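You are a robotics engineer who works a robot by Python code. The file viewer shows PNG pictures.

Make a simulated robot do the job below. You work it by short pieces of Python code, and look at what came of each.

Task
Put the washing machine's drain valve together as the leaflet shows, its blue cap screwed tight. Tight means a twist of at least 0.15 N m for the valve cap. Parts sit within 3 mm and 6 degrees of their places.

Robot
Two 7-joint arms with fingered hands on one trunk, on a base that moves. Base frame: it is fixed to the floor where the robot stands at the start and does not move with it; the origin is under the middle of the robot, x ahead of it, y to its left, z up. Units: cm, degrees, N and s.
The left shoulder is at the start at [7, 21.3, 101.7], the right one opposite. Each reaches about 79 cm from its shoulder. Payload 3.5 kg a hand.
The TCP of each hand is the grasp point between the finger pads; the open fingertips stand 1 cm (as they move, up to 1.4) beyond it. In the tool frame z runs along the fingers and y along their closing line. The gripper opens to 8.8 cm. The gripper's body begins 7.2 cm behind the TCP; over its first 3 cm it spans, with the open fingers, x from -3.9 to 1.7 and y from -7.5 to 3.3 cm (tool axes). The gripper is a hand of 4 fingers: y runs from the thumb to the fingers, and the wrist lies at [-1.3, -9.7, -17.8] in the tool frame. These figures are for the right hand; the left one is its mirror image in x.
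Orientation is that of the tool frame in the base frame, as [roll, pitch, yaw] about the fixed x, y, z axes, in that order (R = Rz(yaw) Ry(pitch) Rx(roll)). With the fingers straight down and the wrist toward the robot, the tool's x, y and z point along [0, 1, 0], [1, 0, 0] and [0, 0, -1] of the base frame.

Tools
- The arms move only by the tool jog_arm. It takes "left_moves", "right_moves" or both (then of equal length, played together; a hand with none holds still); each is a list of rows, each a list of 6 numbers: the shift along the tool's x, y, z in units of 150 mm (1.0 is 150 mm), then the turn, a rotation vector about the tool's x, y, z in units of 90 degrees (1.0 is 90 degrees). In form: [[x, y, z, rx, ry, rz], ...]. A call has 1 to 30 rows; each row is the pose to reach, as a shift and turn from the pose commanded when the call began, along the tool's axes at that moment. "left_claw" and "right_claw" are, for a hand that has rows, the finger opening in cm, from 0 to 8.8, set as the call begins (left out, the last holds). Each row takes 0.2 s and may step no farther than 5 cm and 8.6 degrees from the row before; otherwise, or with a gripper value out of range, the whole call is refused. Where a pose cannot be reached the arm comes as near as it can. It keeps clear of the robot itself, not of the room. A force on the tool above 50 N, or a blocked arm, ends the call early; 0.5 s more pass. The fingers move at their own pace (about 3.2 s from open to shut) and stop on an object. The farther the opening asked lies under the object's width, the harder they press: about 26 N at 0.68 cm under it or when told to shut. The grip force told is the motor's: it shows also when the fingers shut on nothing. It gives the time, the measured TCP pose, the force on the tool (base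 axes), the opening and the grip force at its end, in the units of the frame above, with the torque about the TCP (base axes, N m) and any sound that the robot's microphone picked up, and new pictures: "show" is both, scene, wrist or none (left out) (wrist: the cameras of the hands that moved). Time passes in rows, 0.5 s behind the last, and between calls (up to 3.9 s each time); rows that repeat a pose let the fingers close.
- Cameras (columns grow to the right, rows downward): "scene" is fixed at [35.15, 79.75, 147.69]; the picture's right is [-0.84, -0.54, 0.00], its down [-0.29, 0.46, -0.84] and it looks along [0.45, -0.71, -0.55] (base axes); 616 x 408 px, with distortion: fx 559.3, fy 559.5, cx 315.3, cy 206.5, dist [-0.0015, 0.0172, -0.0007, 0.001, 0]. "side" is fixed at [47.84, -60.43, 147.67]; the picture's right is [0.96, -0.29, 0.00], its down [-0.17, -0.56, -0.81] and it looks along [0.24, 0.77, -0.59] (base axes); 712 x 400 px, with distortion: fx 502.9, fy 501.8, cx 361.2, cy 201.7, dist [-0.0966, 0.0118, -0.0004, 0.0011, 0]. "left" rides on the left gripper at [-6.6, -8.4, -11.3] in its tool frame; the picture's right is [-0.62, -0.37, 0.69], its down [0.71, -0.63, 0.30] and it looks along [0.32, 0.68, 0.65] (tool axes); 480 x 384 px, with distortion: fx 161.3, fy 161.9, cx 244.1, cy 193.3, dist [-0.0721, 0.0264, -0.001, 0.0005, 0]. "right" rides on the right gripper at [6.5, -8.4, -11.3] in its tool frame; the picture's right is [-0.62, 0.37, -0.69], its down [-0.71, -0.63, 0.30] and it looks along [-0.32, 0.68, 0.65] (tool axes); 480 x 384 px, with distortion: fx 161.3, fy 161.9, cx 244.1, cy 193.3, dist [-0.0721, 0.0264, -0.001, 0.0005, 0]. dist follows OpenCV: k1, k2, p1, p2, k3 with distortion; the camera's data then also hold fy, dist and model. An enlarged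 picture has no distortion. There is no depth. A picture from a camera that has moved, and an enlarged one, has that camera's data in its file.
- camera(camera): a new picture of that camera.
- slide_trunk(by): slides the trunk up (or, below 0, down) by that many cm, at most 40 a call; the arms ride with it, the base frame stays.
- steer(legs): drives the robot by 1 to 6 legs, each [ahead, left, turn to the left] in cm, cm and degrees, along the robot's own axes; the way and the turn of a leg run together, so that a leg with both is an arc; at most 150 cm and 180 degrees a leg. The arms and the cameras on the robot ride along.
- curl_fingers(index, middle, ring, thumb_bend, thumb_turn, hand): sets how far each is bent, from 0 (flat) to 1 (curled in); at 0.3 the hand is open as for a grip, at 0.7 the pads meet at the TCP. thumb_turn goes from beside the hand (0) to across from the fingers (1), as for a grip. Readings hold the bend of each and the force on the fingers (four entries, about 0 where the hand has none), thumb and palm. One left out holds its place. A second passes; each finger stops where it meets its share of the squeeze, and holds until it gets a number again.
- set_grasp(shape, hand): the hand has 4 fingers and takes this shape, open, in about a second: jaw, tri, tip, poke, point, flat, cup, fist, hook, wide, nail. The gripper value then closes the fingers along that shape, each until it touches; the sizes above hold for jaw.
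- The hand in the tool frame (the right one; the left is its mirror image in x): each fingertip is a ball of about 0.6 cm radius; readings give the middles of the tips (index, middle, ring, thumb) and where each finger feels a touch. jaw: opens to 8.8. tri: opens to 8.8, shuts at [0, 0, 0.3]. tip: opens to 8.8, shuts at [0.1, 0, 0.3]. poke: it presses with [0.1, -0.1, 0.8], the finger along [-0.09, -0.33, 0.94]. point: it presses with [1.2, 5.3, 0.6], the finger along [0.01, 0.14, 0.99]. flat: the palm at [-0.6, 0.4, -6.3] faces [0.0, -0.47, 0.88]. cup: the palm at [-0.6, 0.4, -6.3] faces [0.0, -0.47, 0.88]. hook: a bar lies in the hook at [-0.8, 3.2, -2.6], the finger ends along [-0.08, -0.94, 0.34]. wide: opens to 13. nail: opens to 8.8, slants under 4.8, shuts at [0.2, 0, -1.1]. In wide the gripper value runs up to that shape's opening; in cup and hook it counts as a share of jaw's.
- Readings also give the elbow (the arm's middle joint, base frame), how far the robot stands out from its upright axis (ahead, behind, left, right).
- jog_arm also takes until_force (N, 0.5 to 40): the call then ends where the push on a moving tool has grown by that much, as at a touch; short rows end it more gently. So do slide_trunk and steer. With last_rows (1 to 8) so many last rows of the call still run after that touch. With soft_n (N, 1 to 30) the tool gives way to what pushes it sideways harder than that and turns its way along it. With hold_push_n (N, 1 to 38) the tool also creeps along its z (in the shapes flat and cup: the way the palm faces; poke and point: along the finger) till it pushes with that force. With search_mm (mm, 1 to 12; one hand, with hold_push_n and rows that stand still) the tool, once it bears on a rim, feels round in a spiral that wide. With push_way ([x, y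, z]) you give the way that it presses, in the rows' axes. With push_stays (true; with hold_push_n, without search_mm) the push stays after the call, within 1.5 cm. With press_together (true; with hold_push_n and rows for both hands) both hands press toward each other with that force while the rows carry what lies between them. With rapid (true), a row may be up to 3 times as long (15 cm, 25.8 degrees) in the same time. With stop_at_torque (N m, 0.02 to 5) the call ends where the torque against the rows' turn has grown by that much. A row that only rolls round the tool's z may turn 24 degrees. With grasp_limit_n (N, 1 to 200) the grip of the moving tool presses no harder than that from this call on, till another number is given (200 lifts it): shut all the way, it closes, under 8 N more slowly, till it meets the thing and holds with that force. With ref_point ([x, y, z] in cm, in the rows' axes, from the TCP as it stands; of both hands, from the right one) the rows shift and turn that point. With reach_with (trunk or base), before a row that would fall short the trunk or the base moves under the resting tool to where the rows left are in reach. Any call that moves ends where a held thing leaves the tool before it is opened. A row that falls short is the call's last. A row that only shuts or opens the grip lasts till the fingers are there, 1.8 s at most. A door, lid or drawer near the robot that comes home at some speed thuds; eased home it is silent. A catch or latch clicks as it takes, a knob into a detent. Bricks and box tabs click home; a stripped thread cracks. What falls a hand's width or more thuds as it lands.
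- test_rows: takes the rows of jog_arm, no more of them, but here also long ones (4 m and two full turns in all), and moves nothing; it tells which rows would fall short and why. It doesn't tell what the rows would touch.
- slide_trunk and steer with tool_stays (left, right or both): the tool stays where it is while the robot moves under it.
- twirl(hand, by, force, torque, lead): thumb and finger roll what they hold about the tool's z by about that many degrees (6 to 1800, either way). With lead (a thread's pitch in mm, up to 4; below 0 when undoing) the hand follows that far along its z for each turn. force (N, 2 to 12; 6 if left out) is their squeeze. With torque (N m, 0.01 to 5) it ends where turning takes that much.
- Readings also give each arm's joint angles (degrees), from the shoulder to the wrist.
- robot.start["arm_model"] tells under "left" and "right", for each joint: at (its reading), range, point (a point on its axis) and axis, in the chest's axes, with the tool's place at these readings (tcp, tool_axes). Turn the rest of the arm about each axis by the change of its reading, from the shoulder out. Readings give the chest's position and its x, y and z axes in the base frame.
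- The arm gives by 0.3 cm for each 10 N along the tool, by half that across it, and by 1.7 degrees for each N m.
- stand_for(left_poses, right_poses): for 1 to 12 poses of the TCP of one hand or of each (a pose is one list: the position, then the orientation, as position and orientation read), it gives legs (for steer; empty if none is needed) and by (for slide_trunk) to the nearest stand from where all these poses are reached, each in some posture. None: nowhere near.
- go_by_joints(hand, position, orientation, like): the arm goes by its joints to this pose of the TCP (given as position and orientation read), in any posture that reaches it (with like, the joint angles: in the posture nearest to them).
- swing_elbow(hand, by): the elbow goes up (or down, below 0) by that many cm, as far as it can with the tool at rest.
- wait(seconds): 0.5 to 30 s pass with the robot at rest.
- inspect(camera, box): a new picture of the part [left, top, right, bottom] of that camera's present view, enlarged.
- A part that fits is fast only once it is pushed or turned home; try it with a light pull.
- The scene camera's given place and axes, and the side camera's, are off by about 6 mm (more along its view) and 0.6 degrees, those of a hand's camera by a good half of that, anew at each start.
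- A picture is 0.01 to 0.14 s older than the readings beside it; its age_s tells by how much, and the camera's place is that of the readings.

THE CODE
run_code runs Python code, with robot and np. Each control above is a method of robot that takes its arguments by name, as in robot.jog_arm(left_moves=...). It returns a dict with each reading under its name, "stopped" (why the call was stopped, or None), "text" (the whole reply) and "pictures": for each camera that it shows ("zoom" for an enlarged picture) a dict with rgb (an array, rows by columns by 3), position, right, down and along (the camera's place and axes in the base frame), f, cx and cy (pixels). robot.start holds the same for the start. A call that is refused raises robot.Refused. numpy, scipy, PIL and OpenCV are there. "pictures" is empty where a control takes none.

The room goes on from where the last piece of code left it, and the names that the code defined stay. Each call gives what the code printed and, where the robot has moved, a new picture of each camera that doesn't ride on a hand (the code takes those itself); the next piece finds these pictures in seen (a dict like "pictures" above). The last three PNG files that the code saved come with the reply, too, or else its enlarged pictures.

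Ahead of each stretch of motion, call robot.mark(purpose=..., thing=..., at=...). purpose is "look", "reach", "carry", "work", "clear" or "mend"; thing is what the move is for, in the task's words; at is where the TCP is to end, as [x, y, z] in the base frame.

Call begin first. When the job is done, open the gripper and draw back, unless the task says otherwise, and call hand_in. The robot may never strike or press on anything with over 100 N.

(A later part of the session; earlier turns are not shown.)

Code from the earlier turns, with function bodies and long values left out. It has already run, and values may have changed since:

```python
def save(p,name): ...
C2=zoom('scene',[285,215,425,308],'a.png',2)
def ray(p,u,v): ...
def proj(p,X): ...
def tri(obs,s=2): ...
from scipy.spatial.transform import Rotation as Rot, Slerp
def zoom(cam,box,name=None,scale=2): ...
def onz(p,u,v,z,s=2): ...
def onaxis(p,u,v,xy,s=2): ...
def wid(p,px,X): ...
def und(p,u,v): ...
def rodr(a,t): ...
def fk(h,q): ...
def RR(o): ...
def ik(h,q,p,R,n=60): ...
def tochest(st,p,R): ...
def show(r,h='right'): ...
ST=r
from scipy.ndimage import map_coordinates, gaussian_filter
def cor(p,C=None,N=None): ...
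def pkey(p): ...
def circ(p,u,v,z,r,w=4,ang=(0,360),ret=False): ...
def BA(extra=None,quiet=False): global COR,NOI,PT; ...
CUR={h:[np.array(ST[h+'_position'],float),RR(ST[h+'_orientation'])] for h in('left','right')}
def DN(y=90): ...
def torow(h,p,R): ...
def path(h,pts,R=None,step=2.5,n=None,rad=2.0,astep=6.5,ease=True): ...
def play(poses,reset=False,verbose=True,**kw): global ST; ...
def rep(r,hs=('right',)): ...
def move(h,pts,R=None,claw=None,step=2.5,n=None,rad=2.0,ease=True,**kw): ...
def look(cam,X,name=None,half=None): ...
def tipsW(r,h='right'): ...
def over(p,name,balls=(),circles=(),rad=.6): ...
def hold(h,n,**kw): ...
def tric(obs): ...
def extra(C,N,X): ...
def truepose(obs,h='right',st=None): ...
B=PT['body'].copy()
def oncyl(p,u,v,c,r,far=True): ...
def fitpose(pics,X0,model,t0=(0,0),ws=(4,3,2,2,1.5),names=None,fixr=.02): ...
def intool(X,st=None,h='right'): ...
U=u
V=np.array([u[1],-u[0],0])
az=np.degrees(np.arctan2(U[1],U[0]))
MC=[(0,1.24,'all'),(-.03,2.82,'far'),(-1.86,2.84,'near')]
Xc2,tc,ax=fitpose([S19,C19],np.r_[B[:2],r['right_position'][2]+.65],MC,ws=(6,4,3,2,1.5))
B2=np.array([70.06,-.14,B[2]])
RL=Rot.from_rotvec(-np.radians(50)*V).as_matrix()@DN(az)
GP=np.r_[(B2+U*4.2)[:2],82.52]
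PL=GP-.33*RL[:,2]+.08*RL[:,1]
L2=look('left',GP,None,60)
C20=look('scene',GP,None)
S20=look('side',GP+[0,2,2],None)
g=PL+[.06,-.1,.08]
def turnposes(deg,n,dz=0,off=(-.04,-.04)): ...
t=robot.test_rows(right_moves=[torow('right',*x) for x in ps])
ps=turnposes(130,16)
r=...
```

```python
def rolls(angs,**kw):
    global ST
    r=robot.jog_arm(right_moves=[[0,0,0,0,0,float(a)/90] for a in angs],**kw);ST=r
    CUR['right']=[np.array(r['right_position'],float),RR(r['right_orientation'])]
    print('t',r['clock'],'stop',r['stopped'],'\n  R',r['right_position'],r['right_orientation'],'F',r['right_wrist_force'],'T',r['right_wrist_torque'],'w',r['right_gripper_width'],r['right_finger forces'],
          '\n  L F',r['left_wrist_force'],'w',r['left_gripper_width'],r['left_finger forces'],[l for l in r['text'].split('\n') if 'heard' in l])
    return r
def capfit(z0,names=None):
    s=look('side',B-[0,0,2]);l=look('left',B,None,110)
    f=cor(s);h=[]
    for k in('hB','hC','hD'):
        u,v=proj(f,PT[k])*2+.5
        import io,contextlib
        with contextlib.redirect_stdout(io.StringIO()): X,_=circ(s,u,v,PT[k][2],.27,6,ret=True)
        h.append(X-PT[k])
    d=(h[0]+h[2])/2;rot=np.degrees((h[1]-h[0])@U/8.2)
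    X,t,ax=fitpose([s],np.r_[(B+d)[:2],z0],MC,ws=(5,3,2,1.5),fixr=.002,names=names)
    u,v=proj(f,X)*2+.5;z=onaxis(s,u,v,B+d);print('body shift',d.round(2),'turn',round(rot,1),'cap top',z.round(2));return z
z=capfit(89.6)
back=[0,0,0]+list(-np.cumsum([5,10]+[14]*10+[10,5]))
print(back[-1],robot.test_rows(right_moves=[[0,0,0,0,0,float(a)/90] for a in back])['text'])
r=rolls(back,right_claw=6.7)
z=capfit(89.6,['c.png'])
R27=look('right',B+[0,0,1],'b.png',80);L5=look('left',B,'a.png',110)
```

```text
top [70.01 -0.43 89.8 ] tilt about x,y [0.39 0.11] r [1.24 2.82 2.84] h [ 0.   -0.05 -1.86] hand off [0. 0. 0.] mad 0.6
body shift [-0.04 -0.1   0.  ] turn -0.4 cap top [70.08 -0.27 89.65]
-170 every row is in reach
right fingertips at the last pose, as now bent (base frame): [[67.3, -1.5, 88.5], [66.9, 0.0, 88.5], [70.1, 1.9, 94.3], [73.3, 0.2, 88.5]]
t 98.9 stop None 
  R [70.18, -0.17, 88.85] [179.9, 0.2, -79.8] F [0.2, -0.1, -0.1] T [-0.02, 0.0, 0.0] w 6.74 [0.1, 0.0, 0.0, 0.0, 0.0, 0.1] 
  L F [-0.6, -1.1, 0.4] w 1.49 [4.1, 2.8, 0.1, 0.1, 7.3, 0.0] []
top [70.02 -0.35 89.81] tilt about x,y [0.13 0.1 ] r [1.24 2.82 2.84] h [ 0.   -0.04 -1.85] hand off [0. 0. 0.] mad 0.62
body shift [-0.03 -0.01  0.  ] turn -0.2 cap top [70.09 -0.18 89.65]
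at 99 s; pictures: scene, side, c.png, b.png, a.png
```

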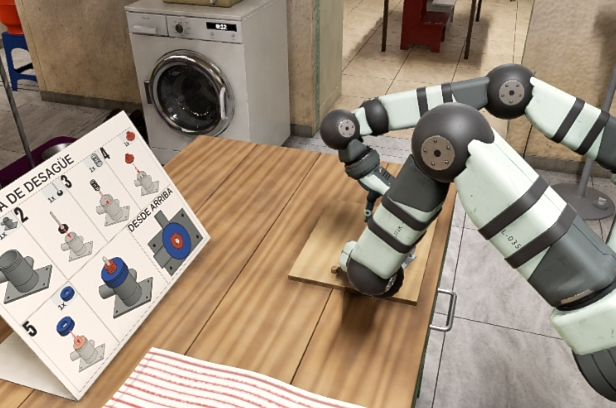

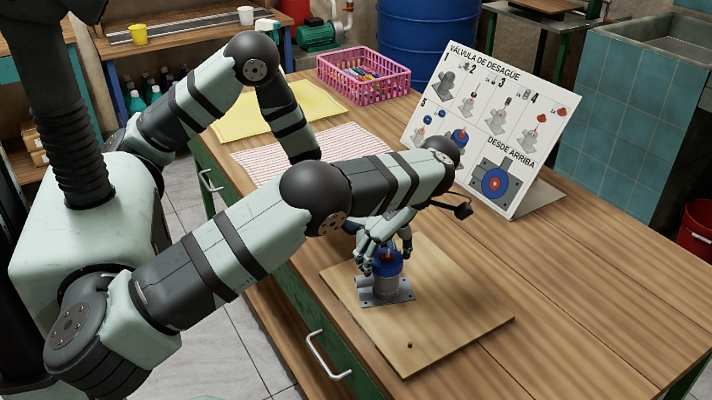

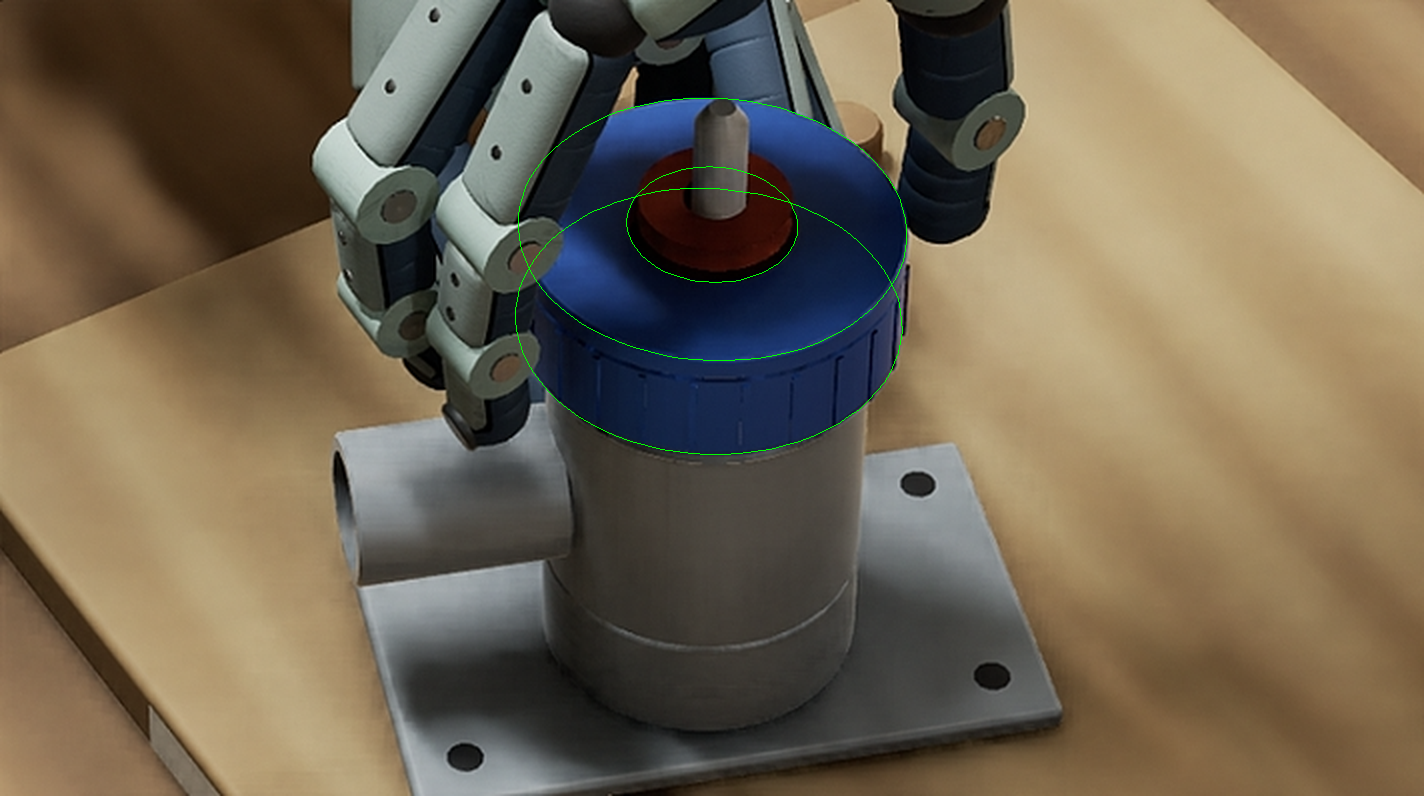

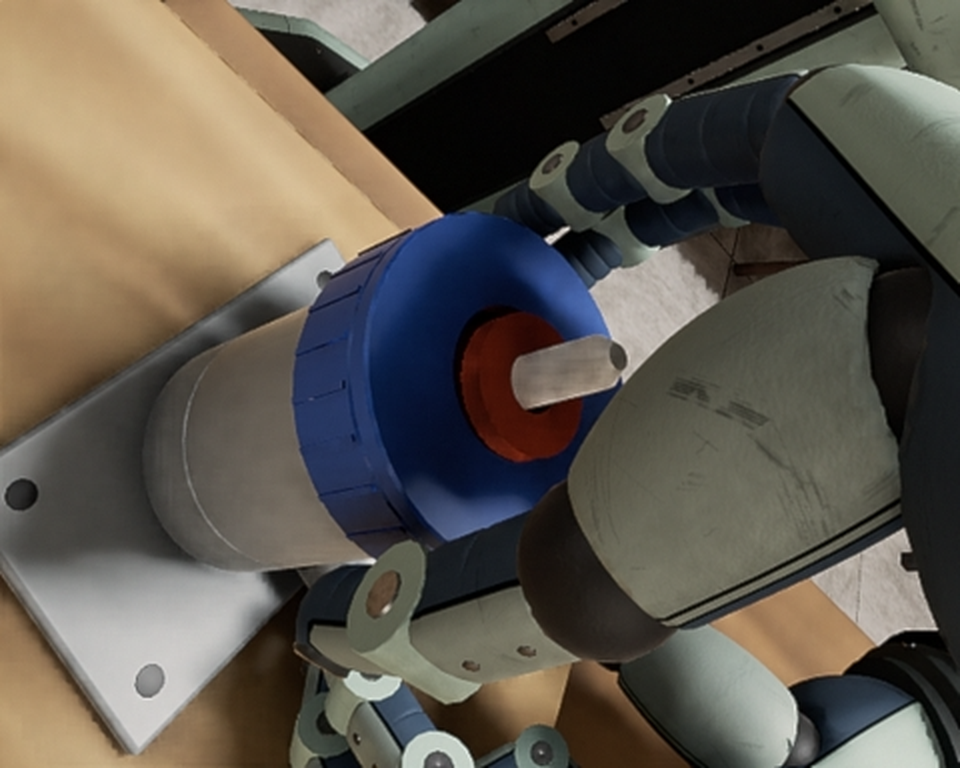

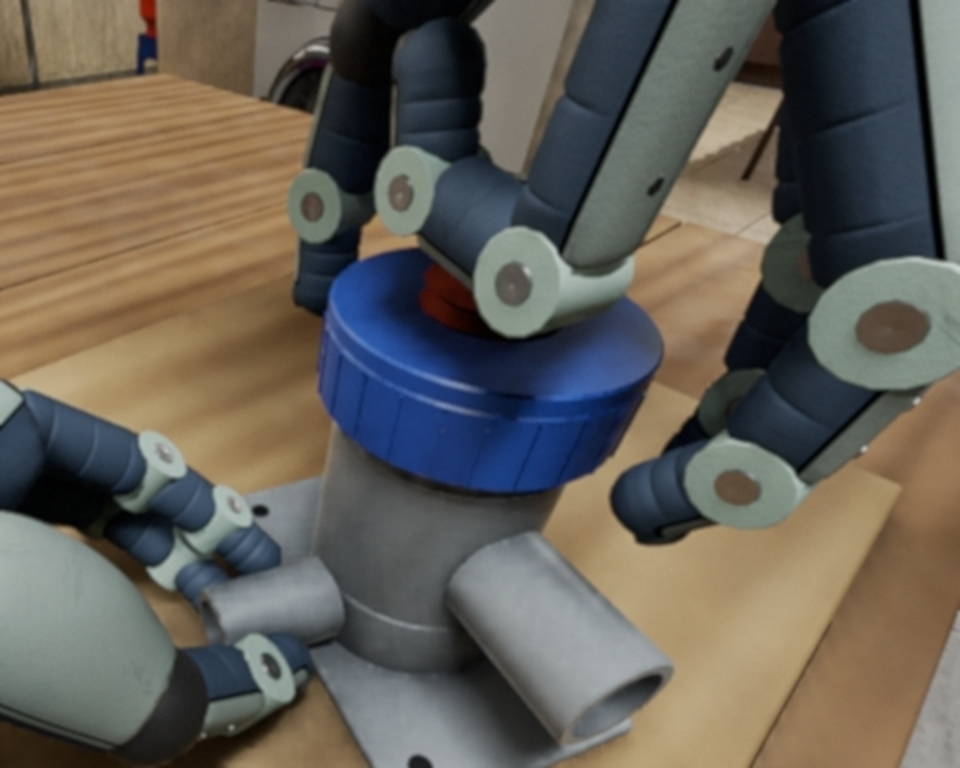

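```python
def grip(d=(0,0,0),lim=16):
    p=CUR['right'][0]+d;R=CUR['right'][1]
    r=play({'right':[(p,R)]*7},right_claw=0,grasp_limit_n=lim,verbose=False)
    print('grip',r['right_position'],'w',r['right_gripper_width'],r['right_finger forces'],'F',r.get('right_mean force'),'T',r['right_wrist_torque'],r.get('right_touch'));return r
fwd=list(np.cumsum([4,8]+[10]*15+[8]))
grip([-.05,0,.1])
r=rolls(fwd,hold_push_n=4,stop_at_torque=.25)
z=capfit(z[2]-.14,['c.png'])
R27=look('right',B+[0,0,1],'b.png',80);L5=look('left',B,'a.png',110)
```

```text
err [-0.08 -0.03  0.  ]
grip [70.05, -0.2, 88.95] w 4.85 [7.5, 8.0, 0.0, 0.1, 16.0, 0.0] F [0.1, 0.46, -0.07] T [0.03, 0.01, 0.01] [[0.69, 2.71, 0.32], [-0.72, 2.7, 0.28], None, [-0.01, -2.93, 0.38]]
t 104.9 stop None 
  R [70.04, -0.36, 88.71] [179.7, -0.4, 109.9] F [1.2, 1.6, 3.2] T [-0.03, 0.0, -0.02] w 4.68 [8.5, 8.7, 0.1, 0.0, 15.3, 0.1] 
  L F [-1.0, -1.4, 1.0] w 1.47 [4.0, 2.7, 0.0, 0.0, 7.5, 0.0] []
top [70.01 -0.21 89.48] tilt about x,y [0.2  0.06] r [1.24 2.82 2.84] h [-0.   -0.03 -1.86] hand off [0. 0. 0.] mad 0.59
body shift [-0.11 -0.06  0.  ] turn -1.1 cap top [70.01 -0.23 89.5 ]
at 105 s; pictures: scene, side, c.png, b.png, a.png
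```

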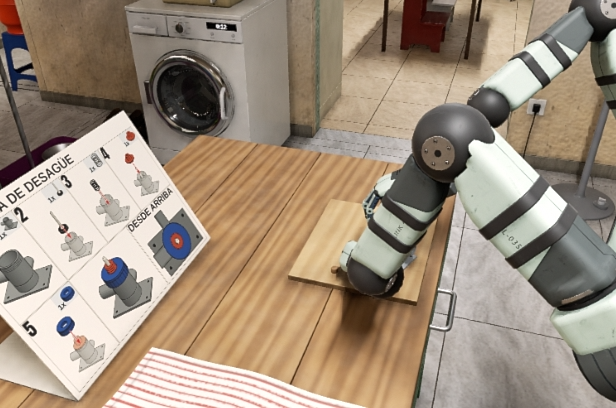

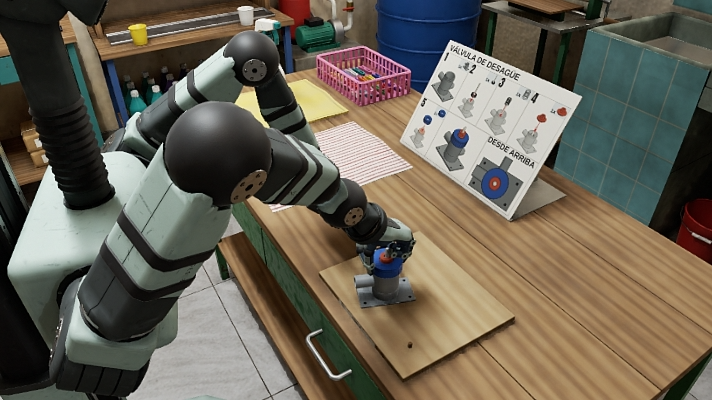

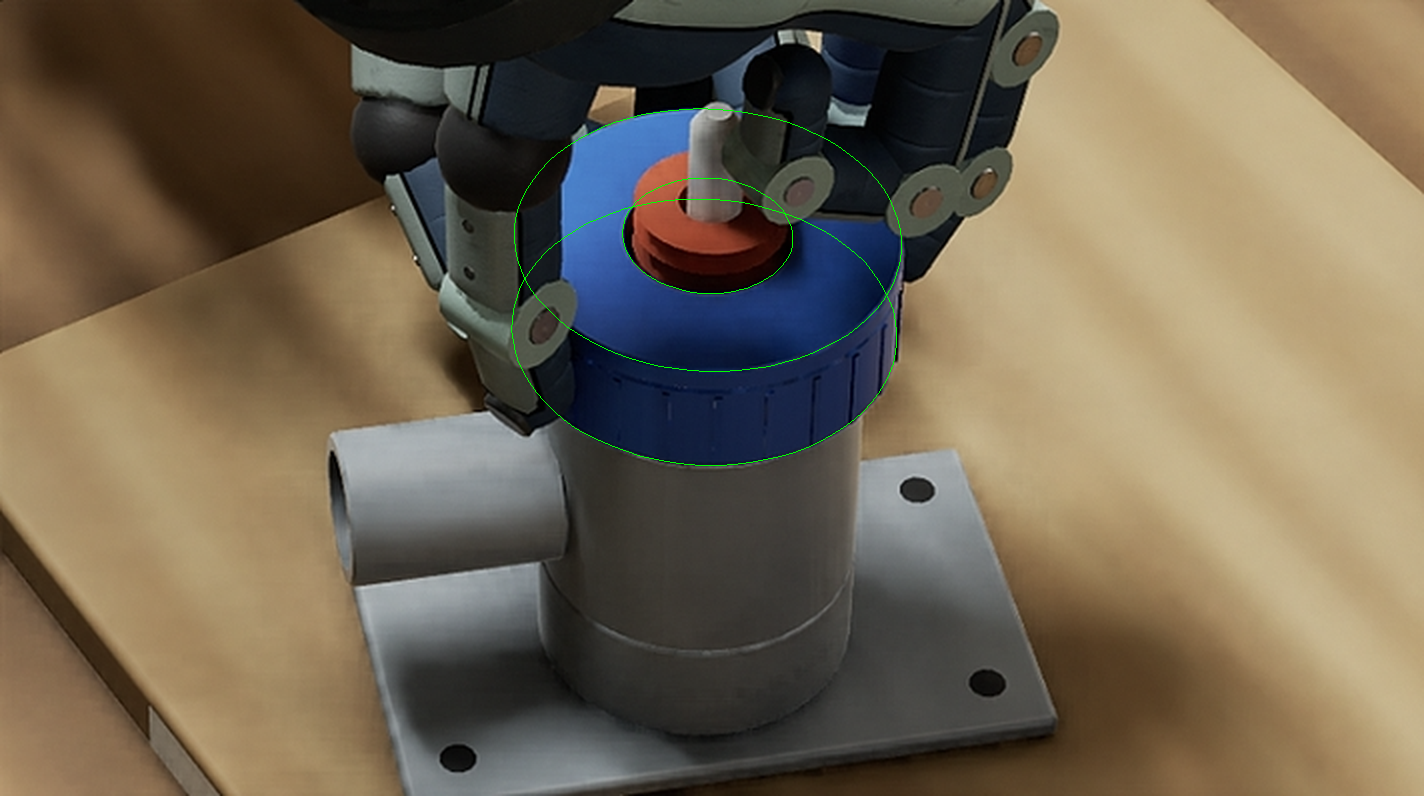

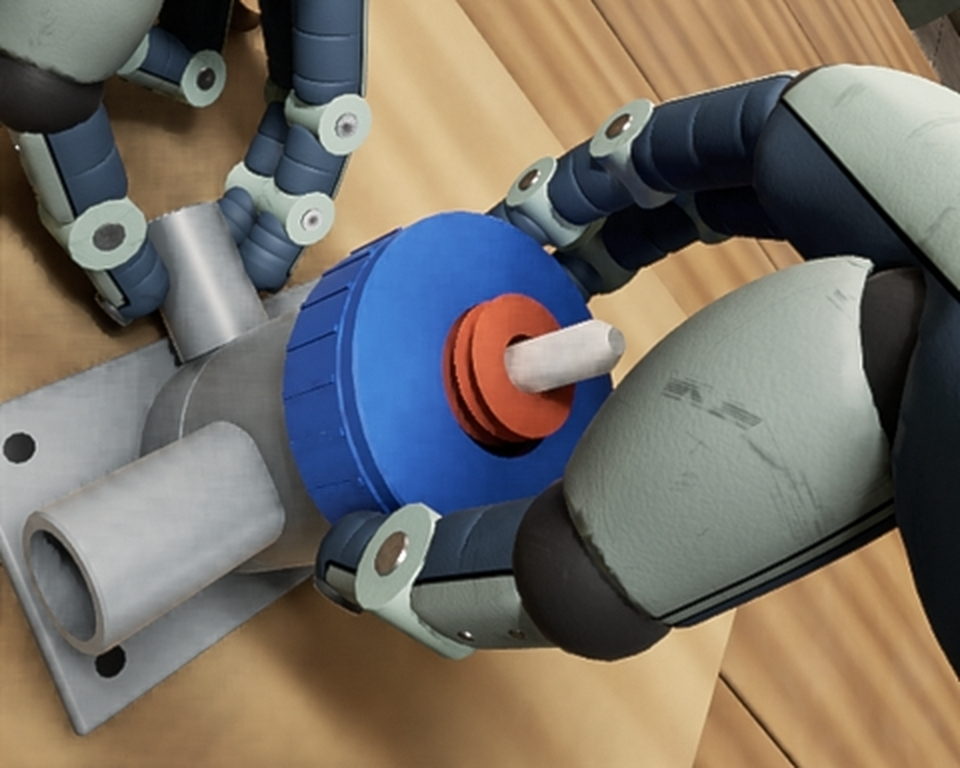

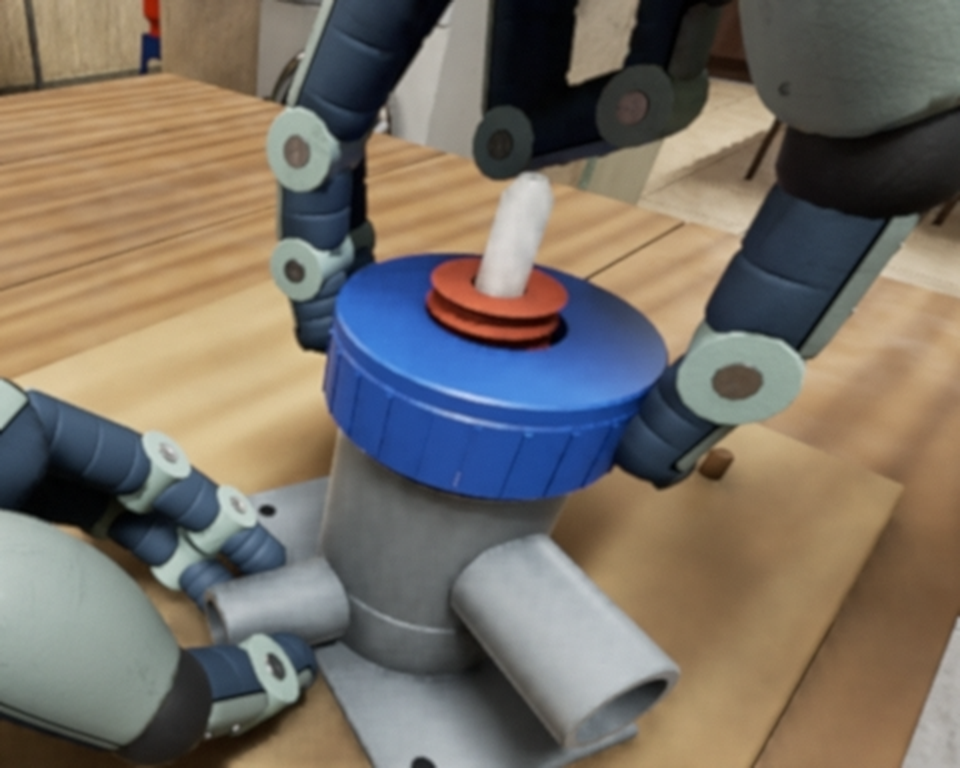

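```python
o,d=ray(cor(C2),1129/2-.25,303/2-.25);E2=o+d*((B-o)@U)/(d@U);print('big pipe top',E2[2]+1.1)
def stroke():
    global z
    r=rolls(back,right_claw=6.7)
    if r['stopped'] or max(r['right_finger forces'])>1: return 'back'
    z=capfit(z[2])
    d=np.clip((z-[0,0,.68])-CUR['right'][0],-.25,.25)*[.6,.6,1]
    r=grip(d)
    if r['stopped'] or r['right_finger forces'][4]<10: return 'grip'
    r=rolls(fwd,hold_push_n=4,stop_at_torque=.25)
    z0=z[2];z=capfit(z[2]-.1,['c.png'])
    if r['stopped']: return 'stop'
    if z0-z[2]<.08 or abs(r['right_wrist_torque'][2])>.1: return 'check'
for i in range(2):
    s=stroke();print('->',s)
    if s: break
R27=look('right',B+[0,0,1],'b.png',80);L5=look('left',B,'a.png',110)
```

```text
big pipe top 86.21908844941697
t 109.9 stop None 
  R [70.03, -0.35, 88.59] [-179.9, 0.4, -79.8] F [0.2, 0.0, 0.2] T [-0.01, -0.02, 0.03] w 6.84 [0.0, 0.1, 0.0, 0.1, 0.1, 0.0] 
  L F [-1.0, -0.6, 0.0] w 1.48 [4.0, 3.0, 0.1, 0.1, 7.3, 0.1] []
top [70.01 -0.24 89.57] tilt about x,y [ 0.15 -0.13] r [1.24 2.82 2.84] h [-0.   -0.03 -1.85] hand off [0. 0. 0.] mad 0.61
body shift [-0.08 -0.    0.  ] turn -1.0 cap top [70.04 -0.17 89.5 ]
err [-0.03  0.2  -0.02]
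grip [70.01, -0.04, 88.8] w 4.83 [7.6, 8.3, 0.0, 0.0, 15.8, 0.1] F [0.22, -0.03, 0.18] T [-0.05, 0.0, 0.0] [[0.62, 2.67, 0.35], [-0.72, 2.67, 0.26], None, [-0.01, -2.84, 0.32]]
t 115.8 stop None 
  R [70.15, -0.14, 88.55] [179.4, -0.5, 109.9] F [-0.2, 0.6, 3.3] T [-0.01, -0.02, 0.0] w 4.72 [7.8, 8.3, 0.0, 0.0, 15.8, 0.2] 
  L F [1.3, -1.2, -0.3] w 1.47 [4.3, 3.1, 0.0, 0.0, 7.1, 0.0] []
top [69.95 -0.35 89.52] tilt about x,y [0.18 0.41] r [1.24 2.82 2.84] h [ 0.   -0.05 -1.85] hand off [0. 0. 0.] mad 0.54
body shift [-0.1  -0.02  0.  ] turn -1.4 cap top [70.02 -0.18 89.36]
-> None
t 120.4 stop None 
  R [70.13, -0.23, 88.28] [-179.8, 0.2, -79.8] F [-0.3, -0.5, 0.1] T [-0.01, 0.02, 0.0] w 6.77 [0.0, 0.0, 0.0, 0.1, 0.1, 0.0] 
  L F [-0.2, -0.9, 0.2] w 1.47 [4.4, 3.0, 0.0, 0.1, 7.2, 0.0] []
top [70.28  0.5  88.79] tilt about x,y [-1.28  0.53] r [1.24 2.82 2.84] h [ 0.   -0.02 -2.01] hand off [0. 0. 0.] mad 0.91
body shift [-0.09 -0.    0.  ] turn -1.3 cap top [70.03 -0.17 89.45]
err [-0.03  0.11 -0.03]
grip [70.04, -0.08, 88.5] w 4.84 [7.8, 7.8, 0.1, 0.0, 16.1, 0.0] F [0.23, 0.11, 0.05] T [0.01, 0.01, 0.0] [[0.62, 2.73, 0.35], [-0.56, 2.63, 0.38], None, [0.05, -2.95, 0.26]]
t 126.2 stop None 
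  R [70.0, -0.16, 88.29] [179.6, -0.3, 109.8] F [1.6, -1.5, 3.5] T [-0.01, 0.1, 0.01] w 4.71 [8.2, 8.9, 0.0, 0.0, 16.1, 0.0] 
  L F [-1.1, -0.2, -0.1] w 1.47 [3.5, 2.9, 0.0, 0.0, 7.6, 0.0] []
top [68.52 -4.2  93.14] tilt about x,y [-2.86 -3.38] r [1.24 2.82 2.84] h [-0.   -0.04 -1.62] hand off [0. 0. 0.] mad 0.99
body shift [-0.05 -0.21  0.  ] turn 1.3 cap top [69.96 -0.34 89.39]
-> check
at 126 s; pictures: scene, side, c.png, b.png, a.png
```

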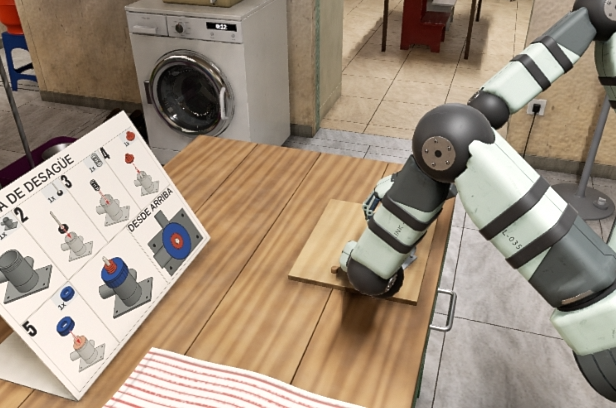

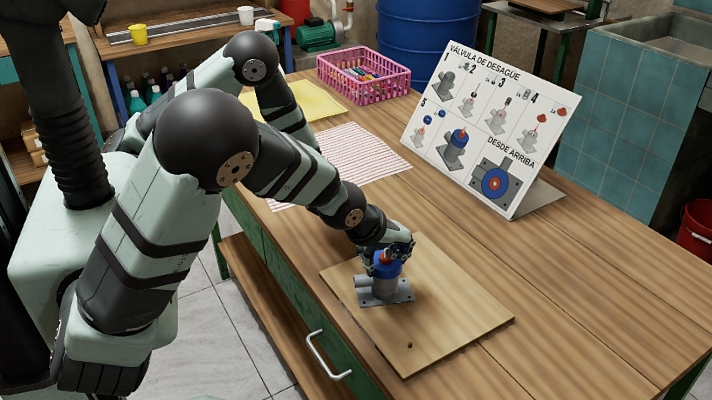

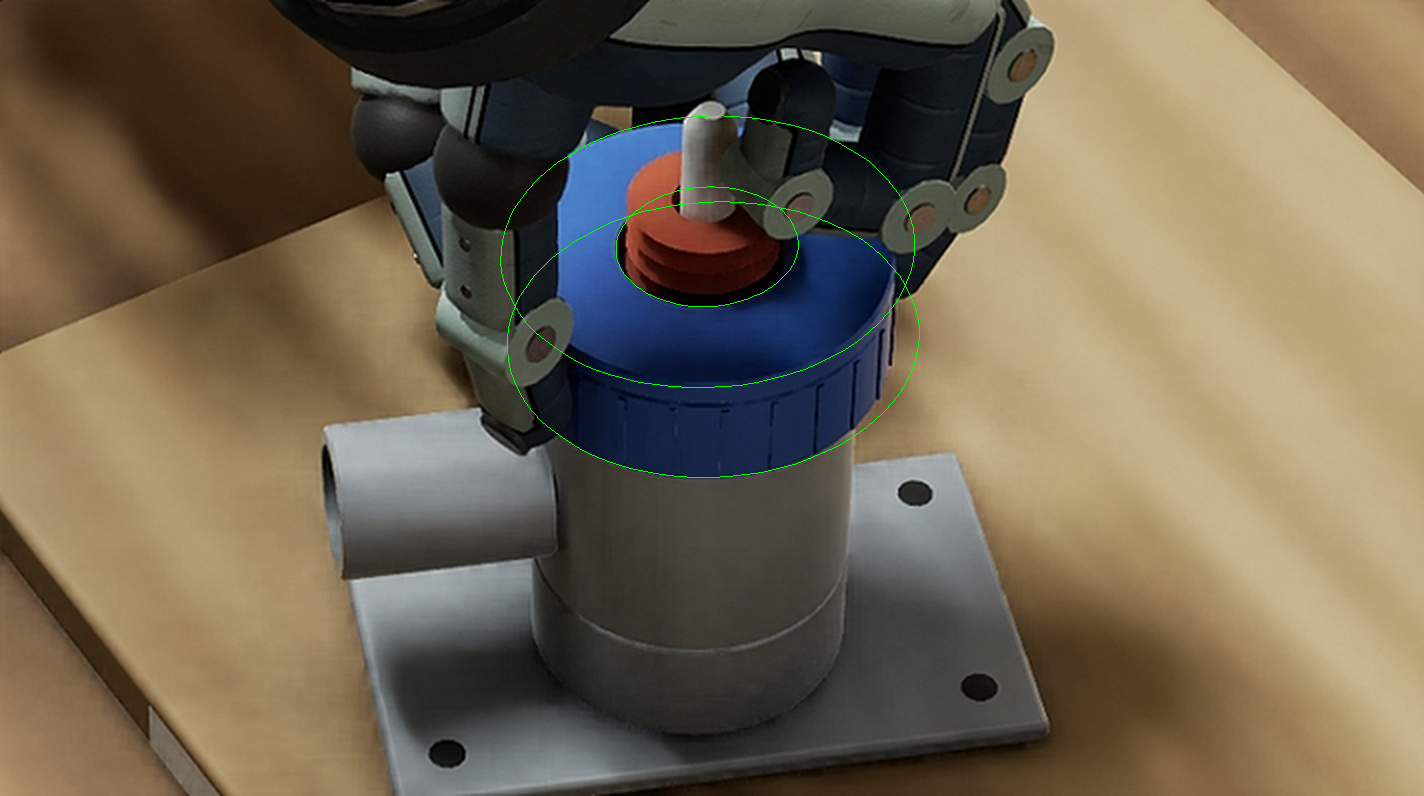

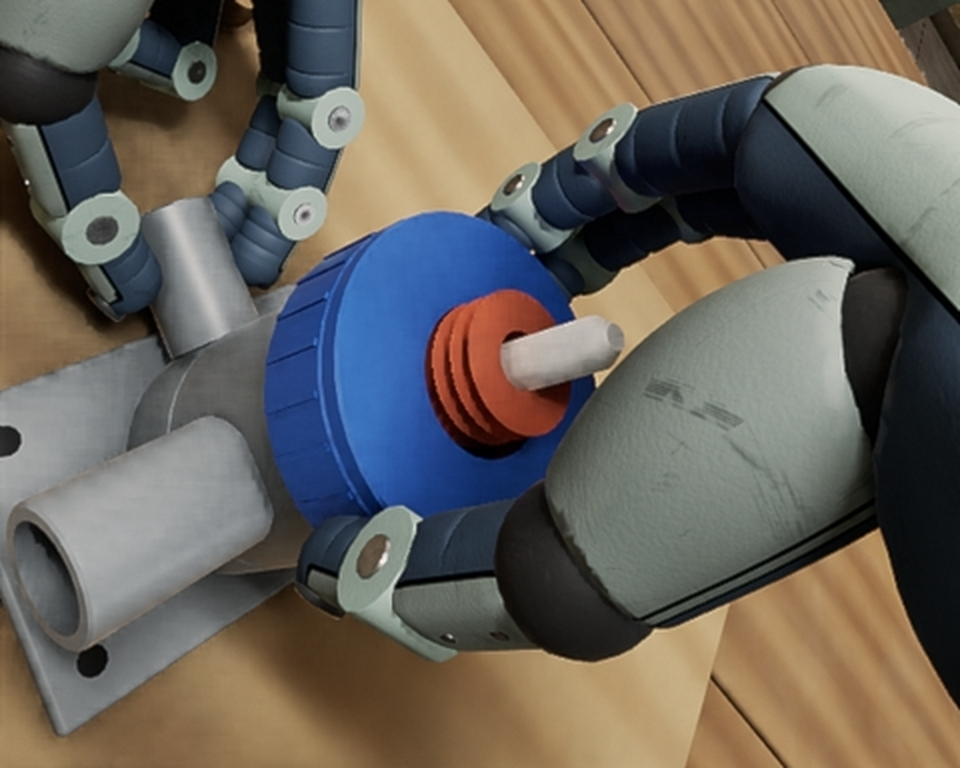

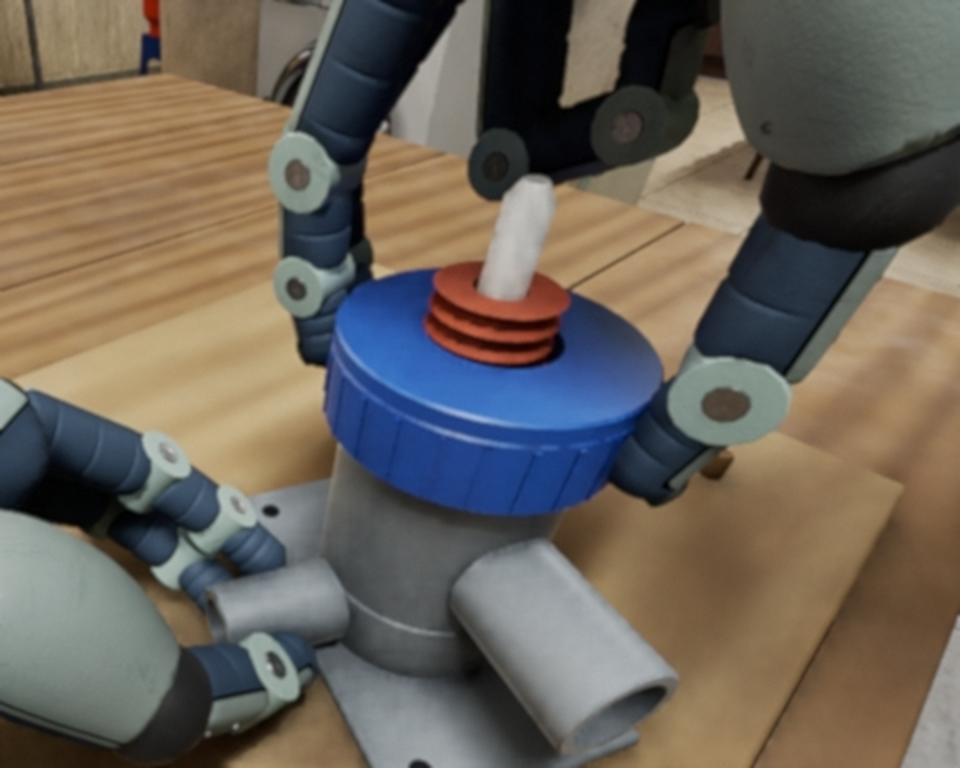

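```python
from scipy import ndimage as ndi
def capfit(z0=None,names=None):
    s=look('side',B-[0,0,2]);f=cor(s);g=s['rgb'].astype(float).mean(2);W=[]
    for k in('hB','hC','hD'):
        u,v=np.round(proj(f,PT[k]+[-.15,0,0])).astype(int);sub=g[v-15:v+15,u-20:u+20];m=sub<(np.median(sub)+sub.min())/2
        lab,n=ndi.label(m);cs=np.array(ndi.center_of_mass(m,lab,range(1,n+1)));sz=ndi.sum(m,lab,range(1,n+1))
        c=cs[np.argmin(np.linalg.norm(cs-[15,20],axis=1)+100*(sz<60))];W.append(onz(s,u-20+c[1],v-15+c[0],PT[k][2],1)-PT[k])
    d=(W[0]+W[2])/2;rot=np.degrees((W[1]-W[0])@U/8.2);c=B+d
    im=gaussian_filter(s['rgb'].astype(float),(.7,.7,0));bl=(im[...,2]-im[...,0])/(im.sum(2)+30)
    a0=np.arctan2(*(f['position']-c)[[1,0]]);th=a0+np.radians(np.arange(-40,41,3));zs=np.arange(88.4,89.9,.01);sc=[]
    for zz in zs:
        P=proj(f,np.c_[c[0]+2.84*np.cos(th),c[1]+2.84*np.sin(th),0*th+zz-1.86])
        sc.append(np.median(map_coordinates(bl,[P[:,1]-.7,P[:,0]],order=1)-map_coordinates(bl,[P[:,1]+.7,P[:,0]],order=1)))
    z=np.r_[c[:2],zs[np.argmax(sc)]];print('body shift',d.round(2),'turn',round(rot,1),'cap top',z.round(2))
    if names: over(s,names[0],[],[(z,2.82),(z,1.24)])
    return z
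z=capfit();print(ST['right_joint angles'])
def stroke(fw):
    global z
    r=rolls(back,right_claw=6.7)
    if r['stopped'] or max(r['right_finger forces'])>1: return 'back'
    z=capfit(z[2])
    d=np.clip((z-[0,0,.65])-CUR['right'][0],[-.25,-.25,-.2],[.25,.25,.55])*[.8,.8,1]
    r=grip(d)
    if r['stopped'] or r['right_finger forces'][4]<10: return 'grip'
    r=rolls(fw,hold_push_n=4,stop_at_torque=.25)
    z0=z[2];z=capfit(z[2]-.1,['c.png']);print(r['right_joint angles'])
    if r['stopped']: return 'stop'
    if z0-z[2]<.08 or abs(r['right_wrist_torque'][2])>.1: return 'check'
if 89.1<z[2]<89.35:
    for i in range(2):
        s=stroke(fwd);print('->',s)
        if s: break
R27=look('right',B+[0,0,1],'b.png',80);L5=look('left',B,'a.png',110)
```

```text
body shift [-0.2  -0.02  0.  ] turn -2.3 cap top [69.91 -0.19 89.24]
[151.1, 4.8, 34.7, 118.6, 20.9, 0.8, -4.5]
t 130.9 stop None 
  R [69.98, -0.18, 88.21] [-179.8, 0.3, -79.9] F [0.9, -0.1, -1.2] T [0.0, -0.04, -0.03] w 6.8 [0.0, 0.0, 0.1, 0.1, 0.0, 0.0] 
  L F [-0.6, -1.0, 0.9] w 1.47 [3.9, 3.1, 0.0, 0.0, 7.3, 0.0] []
body shift [-0.17  0.    0.  ] turn -2.4 cap top [69.95 -0.16 89.24]
err [0.08 0.01 0.01]
grip [70.03, -0.15, 88.6] w 4.83 [6.7, 7.9, 0.0, 0.1, 15.6, 0.0] F [0.2, -0.1, 0.03] T [-0.01, -0.01, -0.03] [[0.69, 2.76, 0.38], [-0.73, 2.76, 0.32], None, [-0.01, -2.72, 0.26]]
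t 136.8 stop None 
  R [69.9, -0.01, 88.38] [179.6, -0.2, 109.9] F [0.3, -1.3, 2.7] T [-0.03, 0.06, 0.02] w 4.72 [7.2, 8.5, 0.0, 0.0, 15.3, 0.0] 
  L F [0.0, 0.6, 0.8] w 1.38 [5.7, 5.6, 0.0, 0.0, 10.9, 0.1] []
body shift [-0.21  0.06  0.  ] turn -3.1 cap top [69.91 -0.11 89.1 ]
[152.2, 3.0, 32.8, 118.7, 18.3, 0.7, -3.6]
-> None
t 141.5 stop None 
  R [70.11, 0.08, 88.16] [-179.9, 0.3, -80.0] F [-0.1, 0.2, 0.0] T [-0.01, 0.02, 0.03] w 6.72 [0.2, 0.0, 0.0, 0.1, 0.0, 0.0] 
  L F [-0.4, 0.8, 0.3] w 1.43 [3.5, 3.9, 0.2, 0.0, 7.7, 0.0] []
body shift [-0.18  0.03  0.  ] turn -3.1 cap top [69.94 -0.14 89.09]
err [-0.1  -0.04  0.09]
grip [69.87, -0.13, 88.53] w 5.05 [7.6, 7.4, 0.0, 0.1, 15.0, 0.0] F [0.13, -0.22, 0.04] T [0.05, -0.03, 0.0] [[0.75, 2.53, 0.31], [-0.64, 2.66, 0.37], None, [-0.03, -3.04, 0.27]]
t 147.4 stop None 
  R [69.91, -0.14, 88.3] [179.6, -0.6, 109.8] F [3.7, 2.2, 2.9] T [-0.03, 0.05, 0.02] w 4.95 [9.0, 8.8, 0.0, 0.0, 13.5, 0.0] 
  L F [-1.0, -2.9, 2.1] w 1.29 [5.4, 4.5, 0.0, 0.1, 10.3, 0.0] []
body shift [-0.31 -0.08  0.  ] turn -3.1 cap top [69.81 -0.25 88.95]
[154.2, -0.2, 28.9, 119.2, 12.8, 0.8, -1.9]
-> None
at 147 s; pictures: scene, side, c.png, b.png, a.png
```

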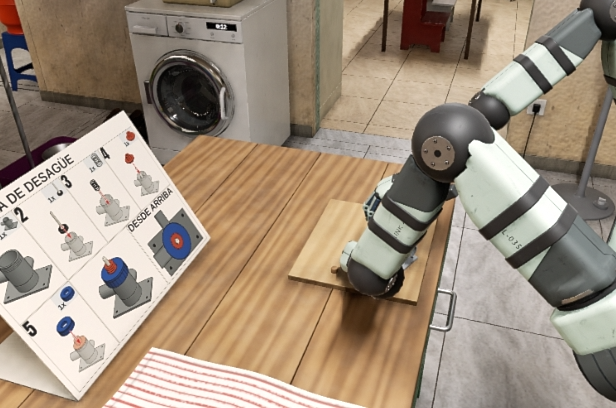

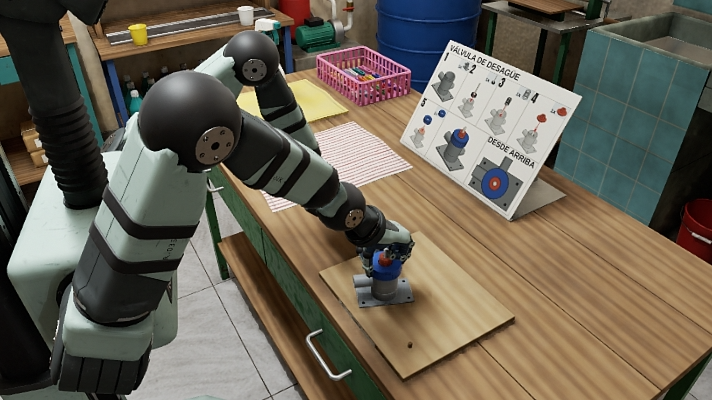

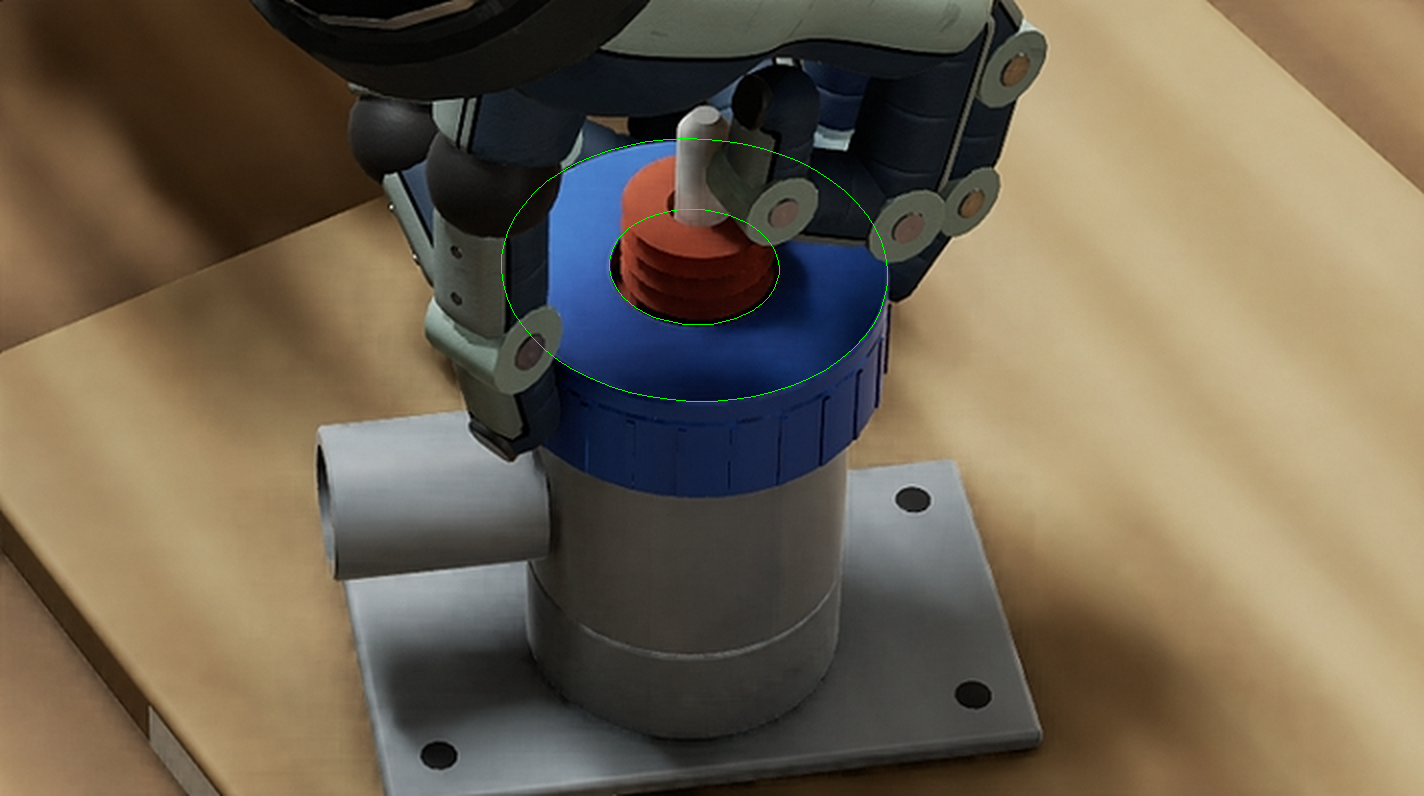

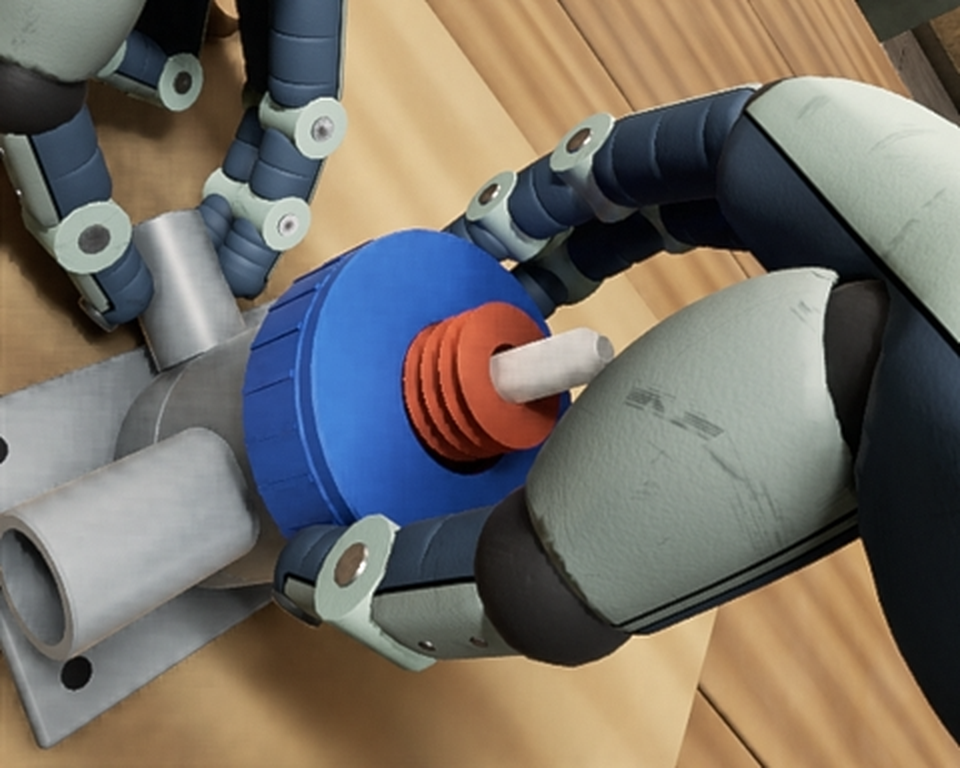

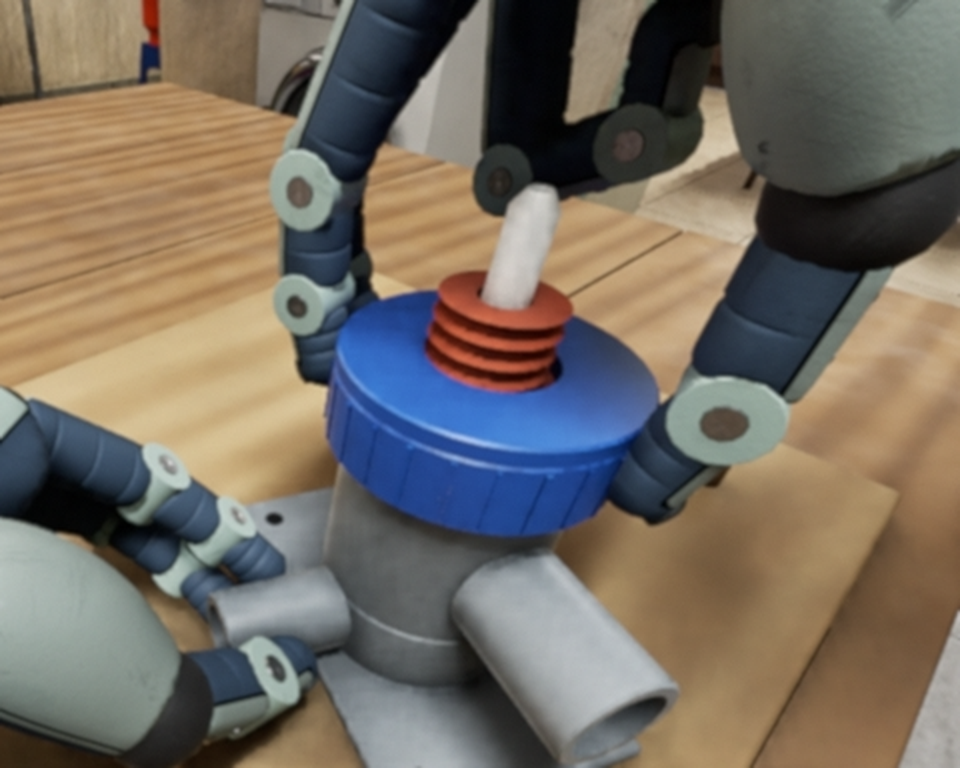

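```python
slow=list(np.cumsum([3,5]+[6]*27))
def stroke(fw):
    global z
    r=rolls(back,right_claw=6.7)
    if r['stopped'] or max(r['right_finger forces'])>1: return 'back'
    z=capfit(z[2]);print(r['right_joint angles'])
    d=np.clip((z-[-.08,0,.65])-CUR['right'][0],[-.25,-.25,-.2],[.25,.25,.55])*[.7,.7,1]
    r=grip(d)
    if r['stopped'] or r['right_finger forces'][4]<10: return 'grip'
    r=rolls(fw,hold_push_n=5,stop_at_torque=.25)
    z0=z[2];z=capfit(z[2]-.1,['c.png']);print(r['right_joint angles'])
    if r['stopped']: return 'stop'
    if z0-z[2]<.08 or abs(r['right_wrist_torque'][2])>.1: return 'check'
for i in range(2):
    s=stroke(slow);print('->',s)
    if s: break
rep(ST,('left','right'))
R27=look('right',B+[0,0,1],'b.png',80);L5=look('left',B,'a.png',110)
```

```text
t 152.8 stop None 
  R [69.75, -0.32, 88.1] [180.0, 0.3, -79.7] F [-0.5, -0.2, -1.1] T [0.04, 0.03, -0.01] w 6.78 [0.0, 0.1, 0.1, 0.0, 0.1, 0.1] 
  L F [-1.1, -1.7, 1.9] w 1.28 [5.8, 4.9, 0.1, 0.0, 11.2, 0.1] []
body shift [-0.26 -0.03  0.  ] turn -3.3 cap top [69.86 -0.2  88.95]
[115.5, -7.0, 27.6, 51.3, -43.3, -108.2, -118.7]
err [-0.1   0.06  0.08]
grip [69.78, -0.17, 88.38] w 4.91 [7.8, 7.5, 0.0, 0.0, 14.1, 0.1] F [-0.51, 0.22, -0.07] T [-0.02, 0.01, -0.02] [[0.73, 2.76, 0.29], [-0.57, 2.71, 0.31], None, [-0.05, -2.85, 0.22]]
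t 159.8 stop stopped in row 23 (right hand): the torque grew by the amount asked; the commanded pose is now the measured one 
  R [69.94, -0.08, 88.13] [179.3, -0.4, 153.8] F [-0.8, 0.9, 2.5] T [-0.05, -0.03, 0.25] w 4.85 [8.7, 7.4, 0.0, 0.0, 14.5, 0.1] 
  L F [1.3, -1.5, 1.0] w 1.39 [6.2, 6.4, 0.0, 0.0, 10.0, 0.0] []
body shift [-0.27  0.02  0.  ] turn -4.6 cap top [69.85 -0.14 88.85]
[145.4, 11.9, 23.4, 109.6, -8.1, -17.8, -50.8]
-> stop
clock: 159.8
left_position: [70.64, 4.11, 82.8]
left_orientation: [179.8, 49.6, 84.6]
left_wrist_force: [1.3, -1.5, 1.0]
left_wrist_torque: [-0.02, 0.01, -0.02]
left_gripper_width: 1.39
left_grasp_force: 12.0
left_shape: tri
left_bend: [0.65, 0.65, 1.0, 0.61, 1.0]
left_finger forces: [6.2, 6.4, 0.0, 0.0, 10.0, 0.0]
left_fingertips: [[-0.64, 1.05, 0.37], [0.67, 1.19, 0.3], [2.07, -0.28, -5.48], [0.14, -1.39, 0.02]]
left_touch: [[-0.61, 0.83, 0.39], [0.65, 0.85, 0.27], -, [0.04, -1.06, 0.16]]
left_joint angles: [131.4, -5.0, -4.5, 118.1, -52.0, 26.1, 9.2]
right_position: [69.94, -0.08, 88.13]
right_orientation: [179.3, -0.4, 153.8]
right_wrist_force: [-0.8, 0.9, 2.5]
right_wrist_torque: [-0.05, -0.03, 0.25]
right_gripper_width: 4.85
right_grasp_force: 16.3
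right_shape: tri
right_bend: [0.48, 0.48, 1.0, 0.48, 0.99]
right_finger forces: [8.7, 7.4, 0.0, 0.0, 14.5, 0.1]
right_fingertips: [[0.78, 3.05, 0.34], [-0.64, 2.99, 0.27], [-2.21, -0.48, -5.54], [-0.09, -3.26, 0.21]]
right_touch: [[0.63, 2.7, 0.32], [-0.6, 2.66, 0.28], -, [0.01, -2.88, 0.26]]
right_joint angles: [145.4, 11.9, 23.4, 109.6, -8.1, -17.8, -50.8]
right joints allow a turn about the tool's z of: [90.0, -180.0]
chest position: [22.12, 3.37, 101.76]
stopped in row 23 (right hand): the torque grew by the amount asked; the commanded pose is now the measured one
at 160 s; pictures: scene, side, c.png, b.png, a.png
```

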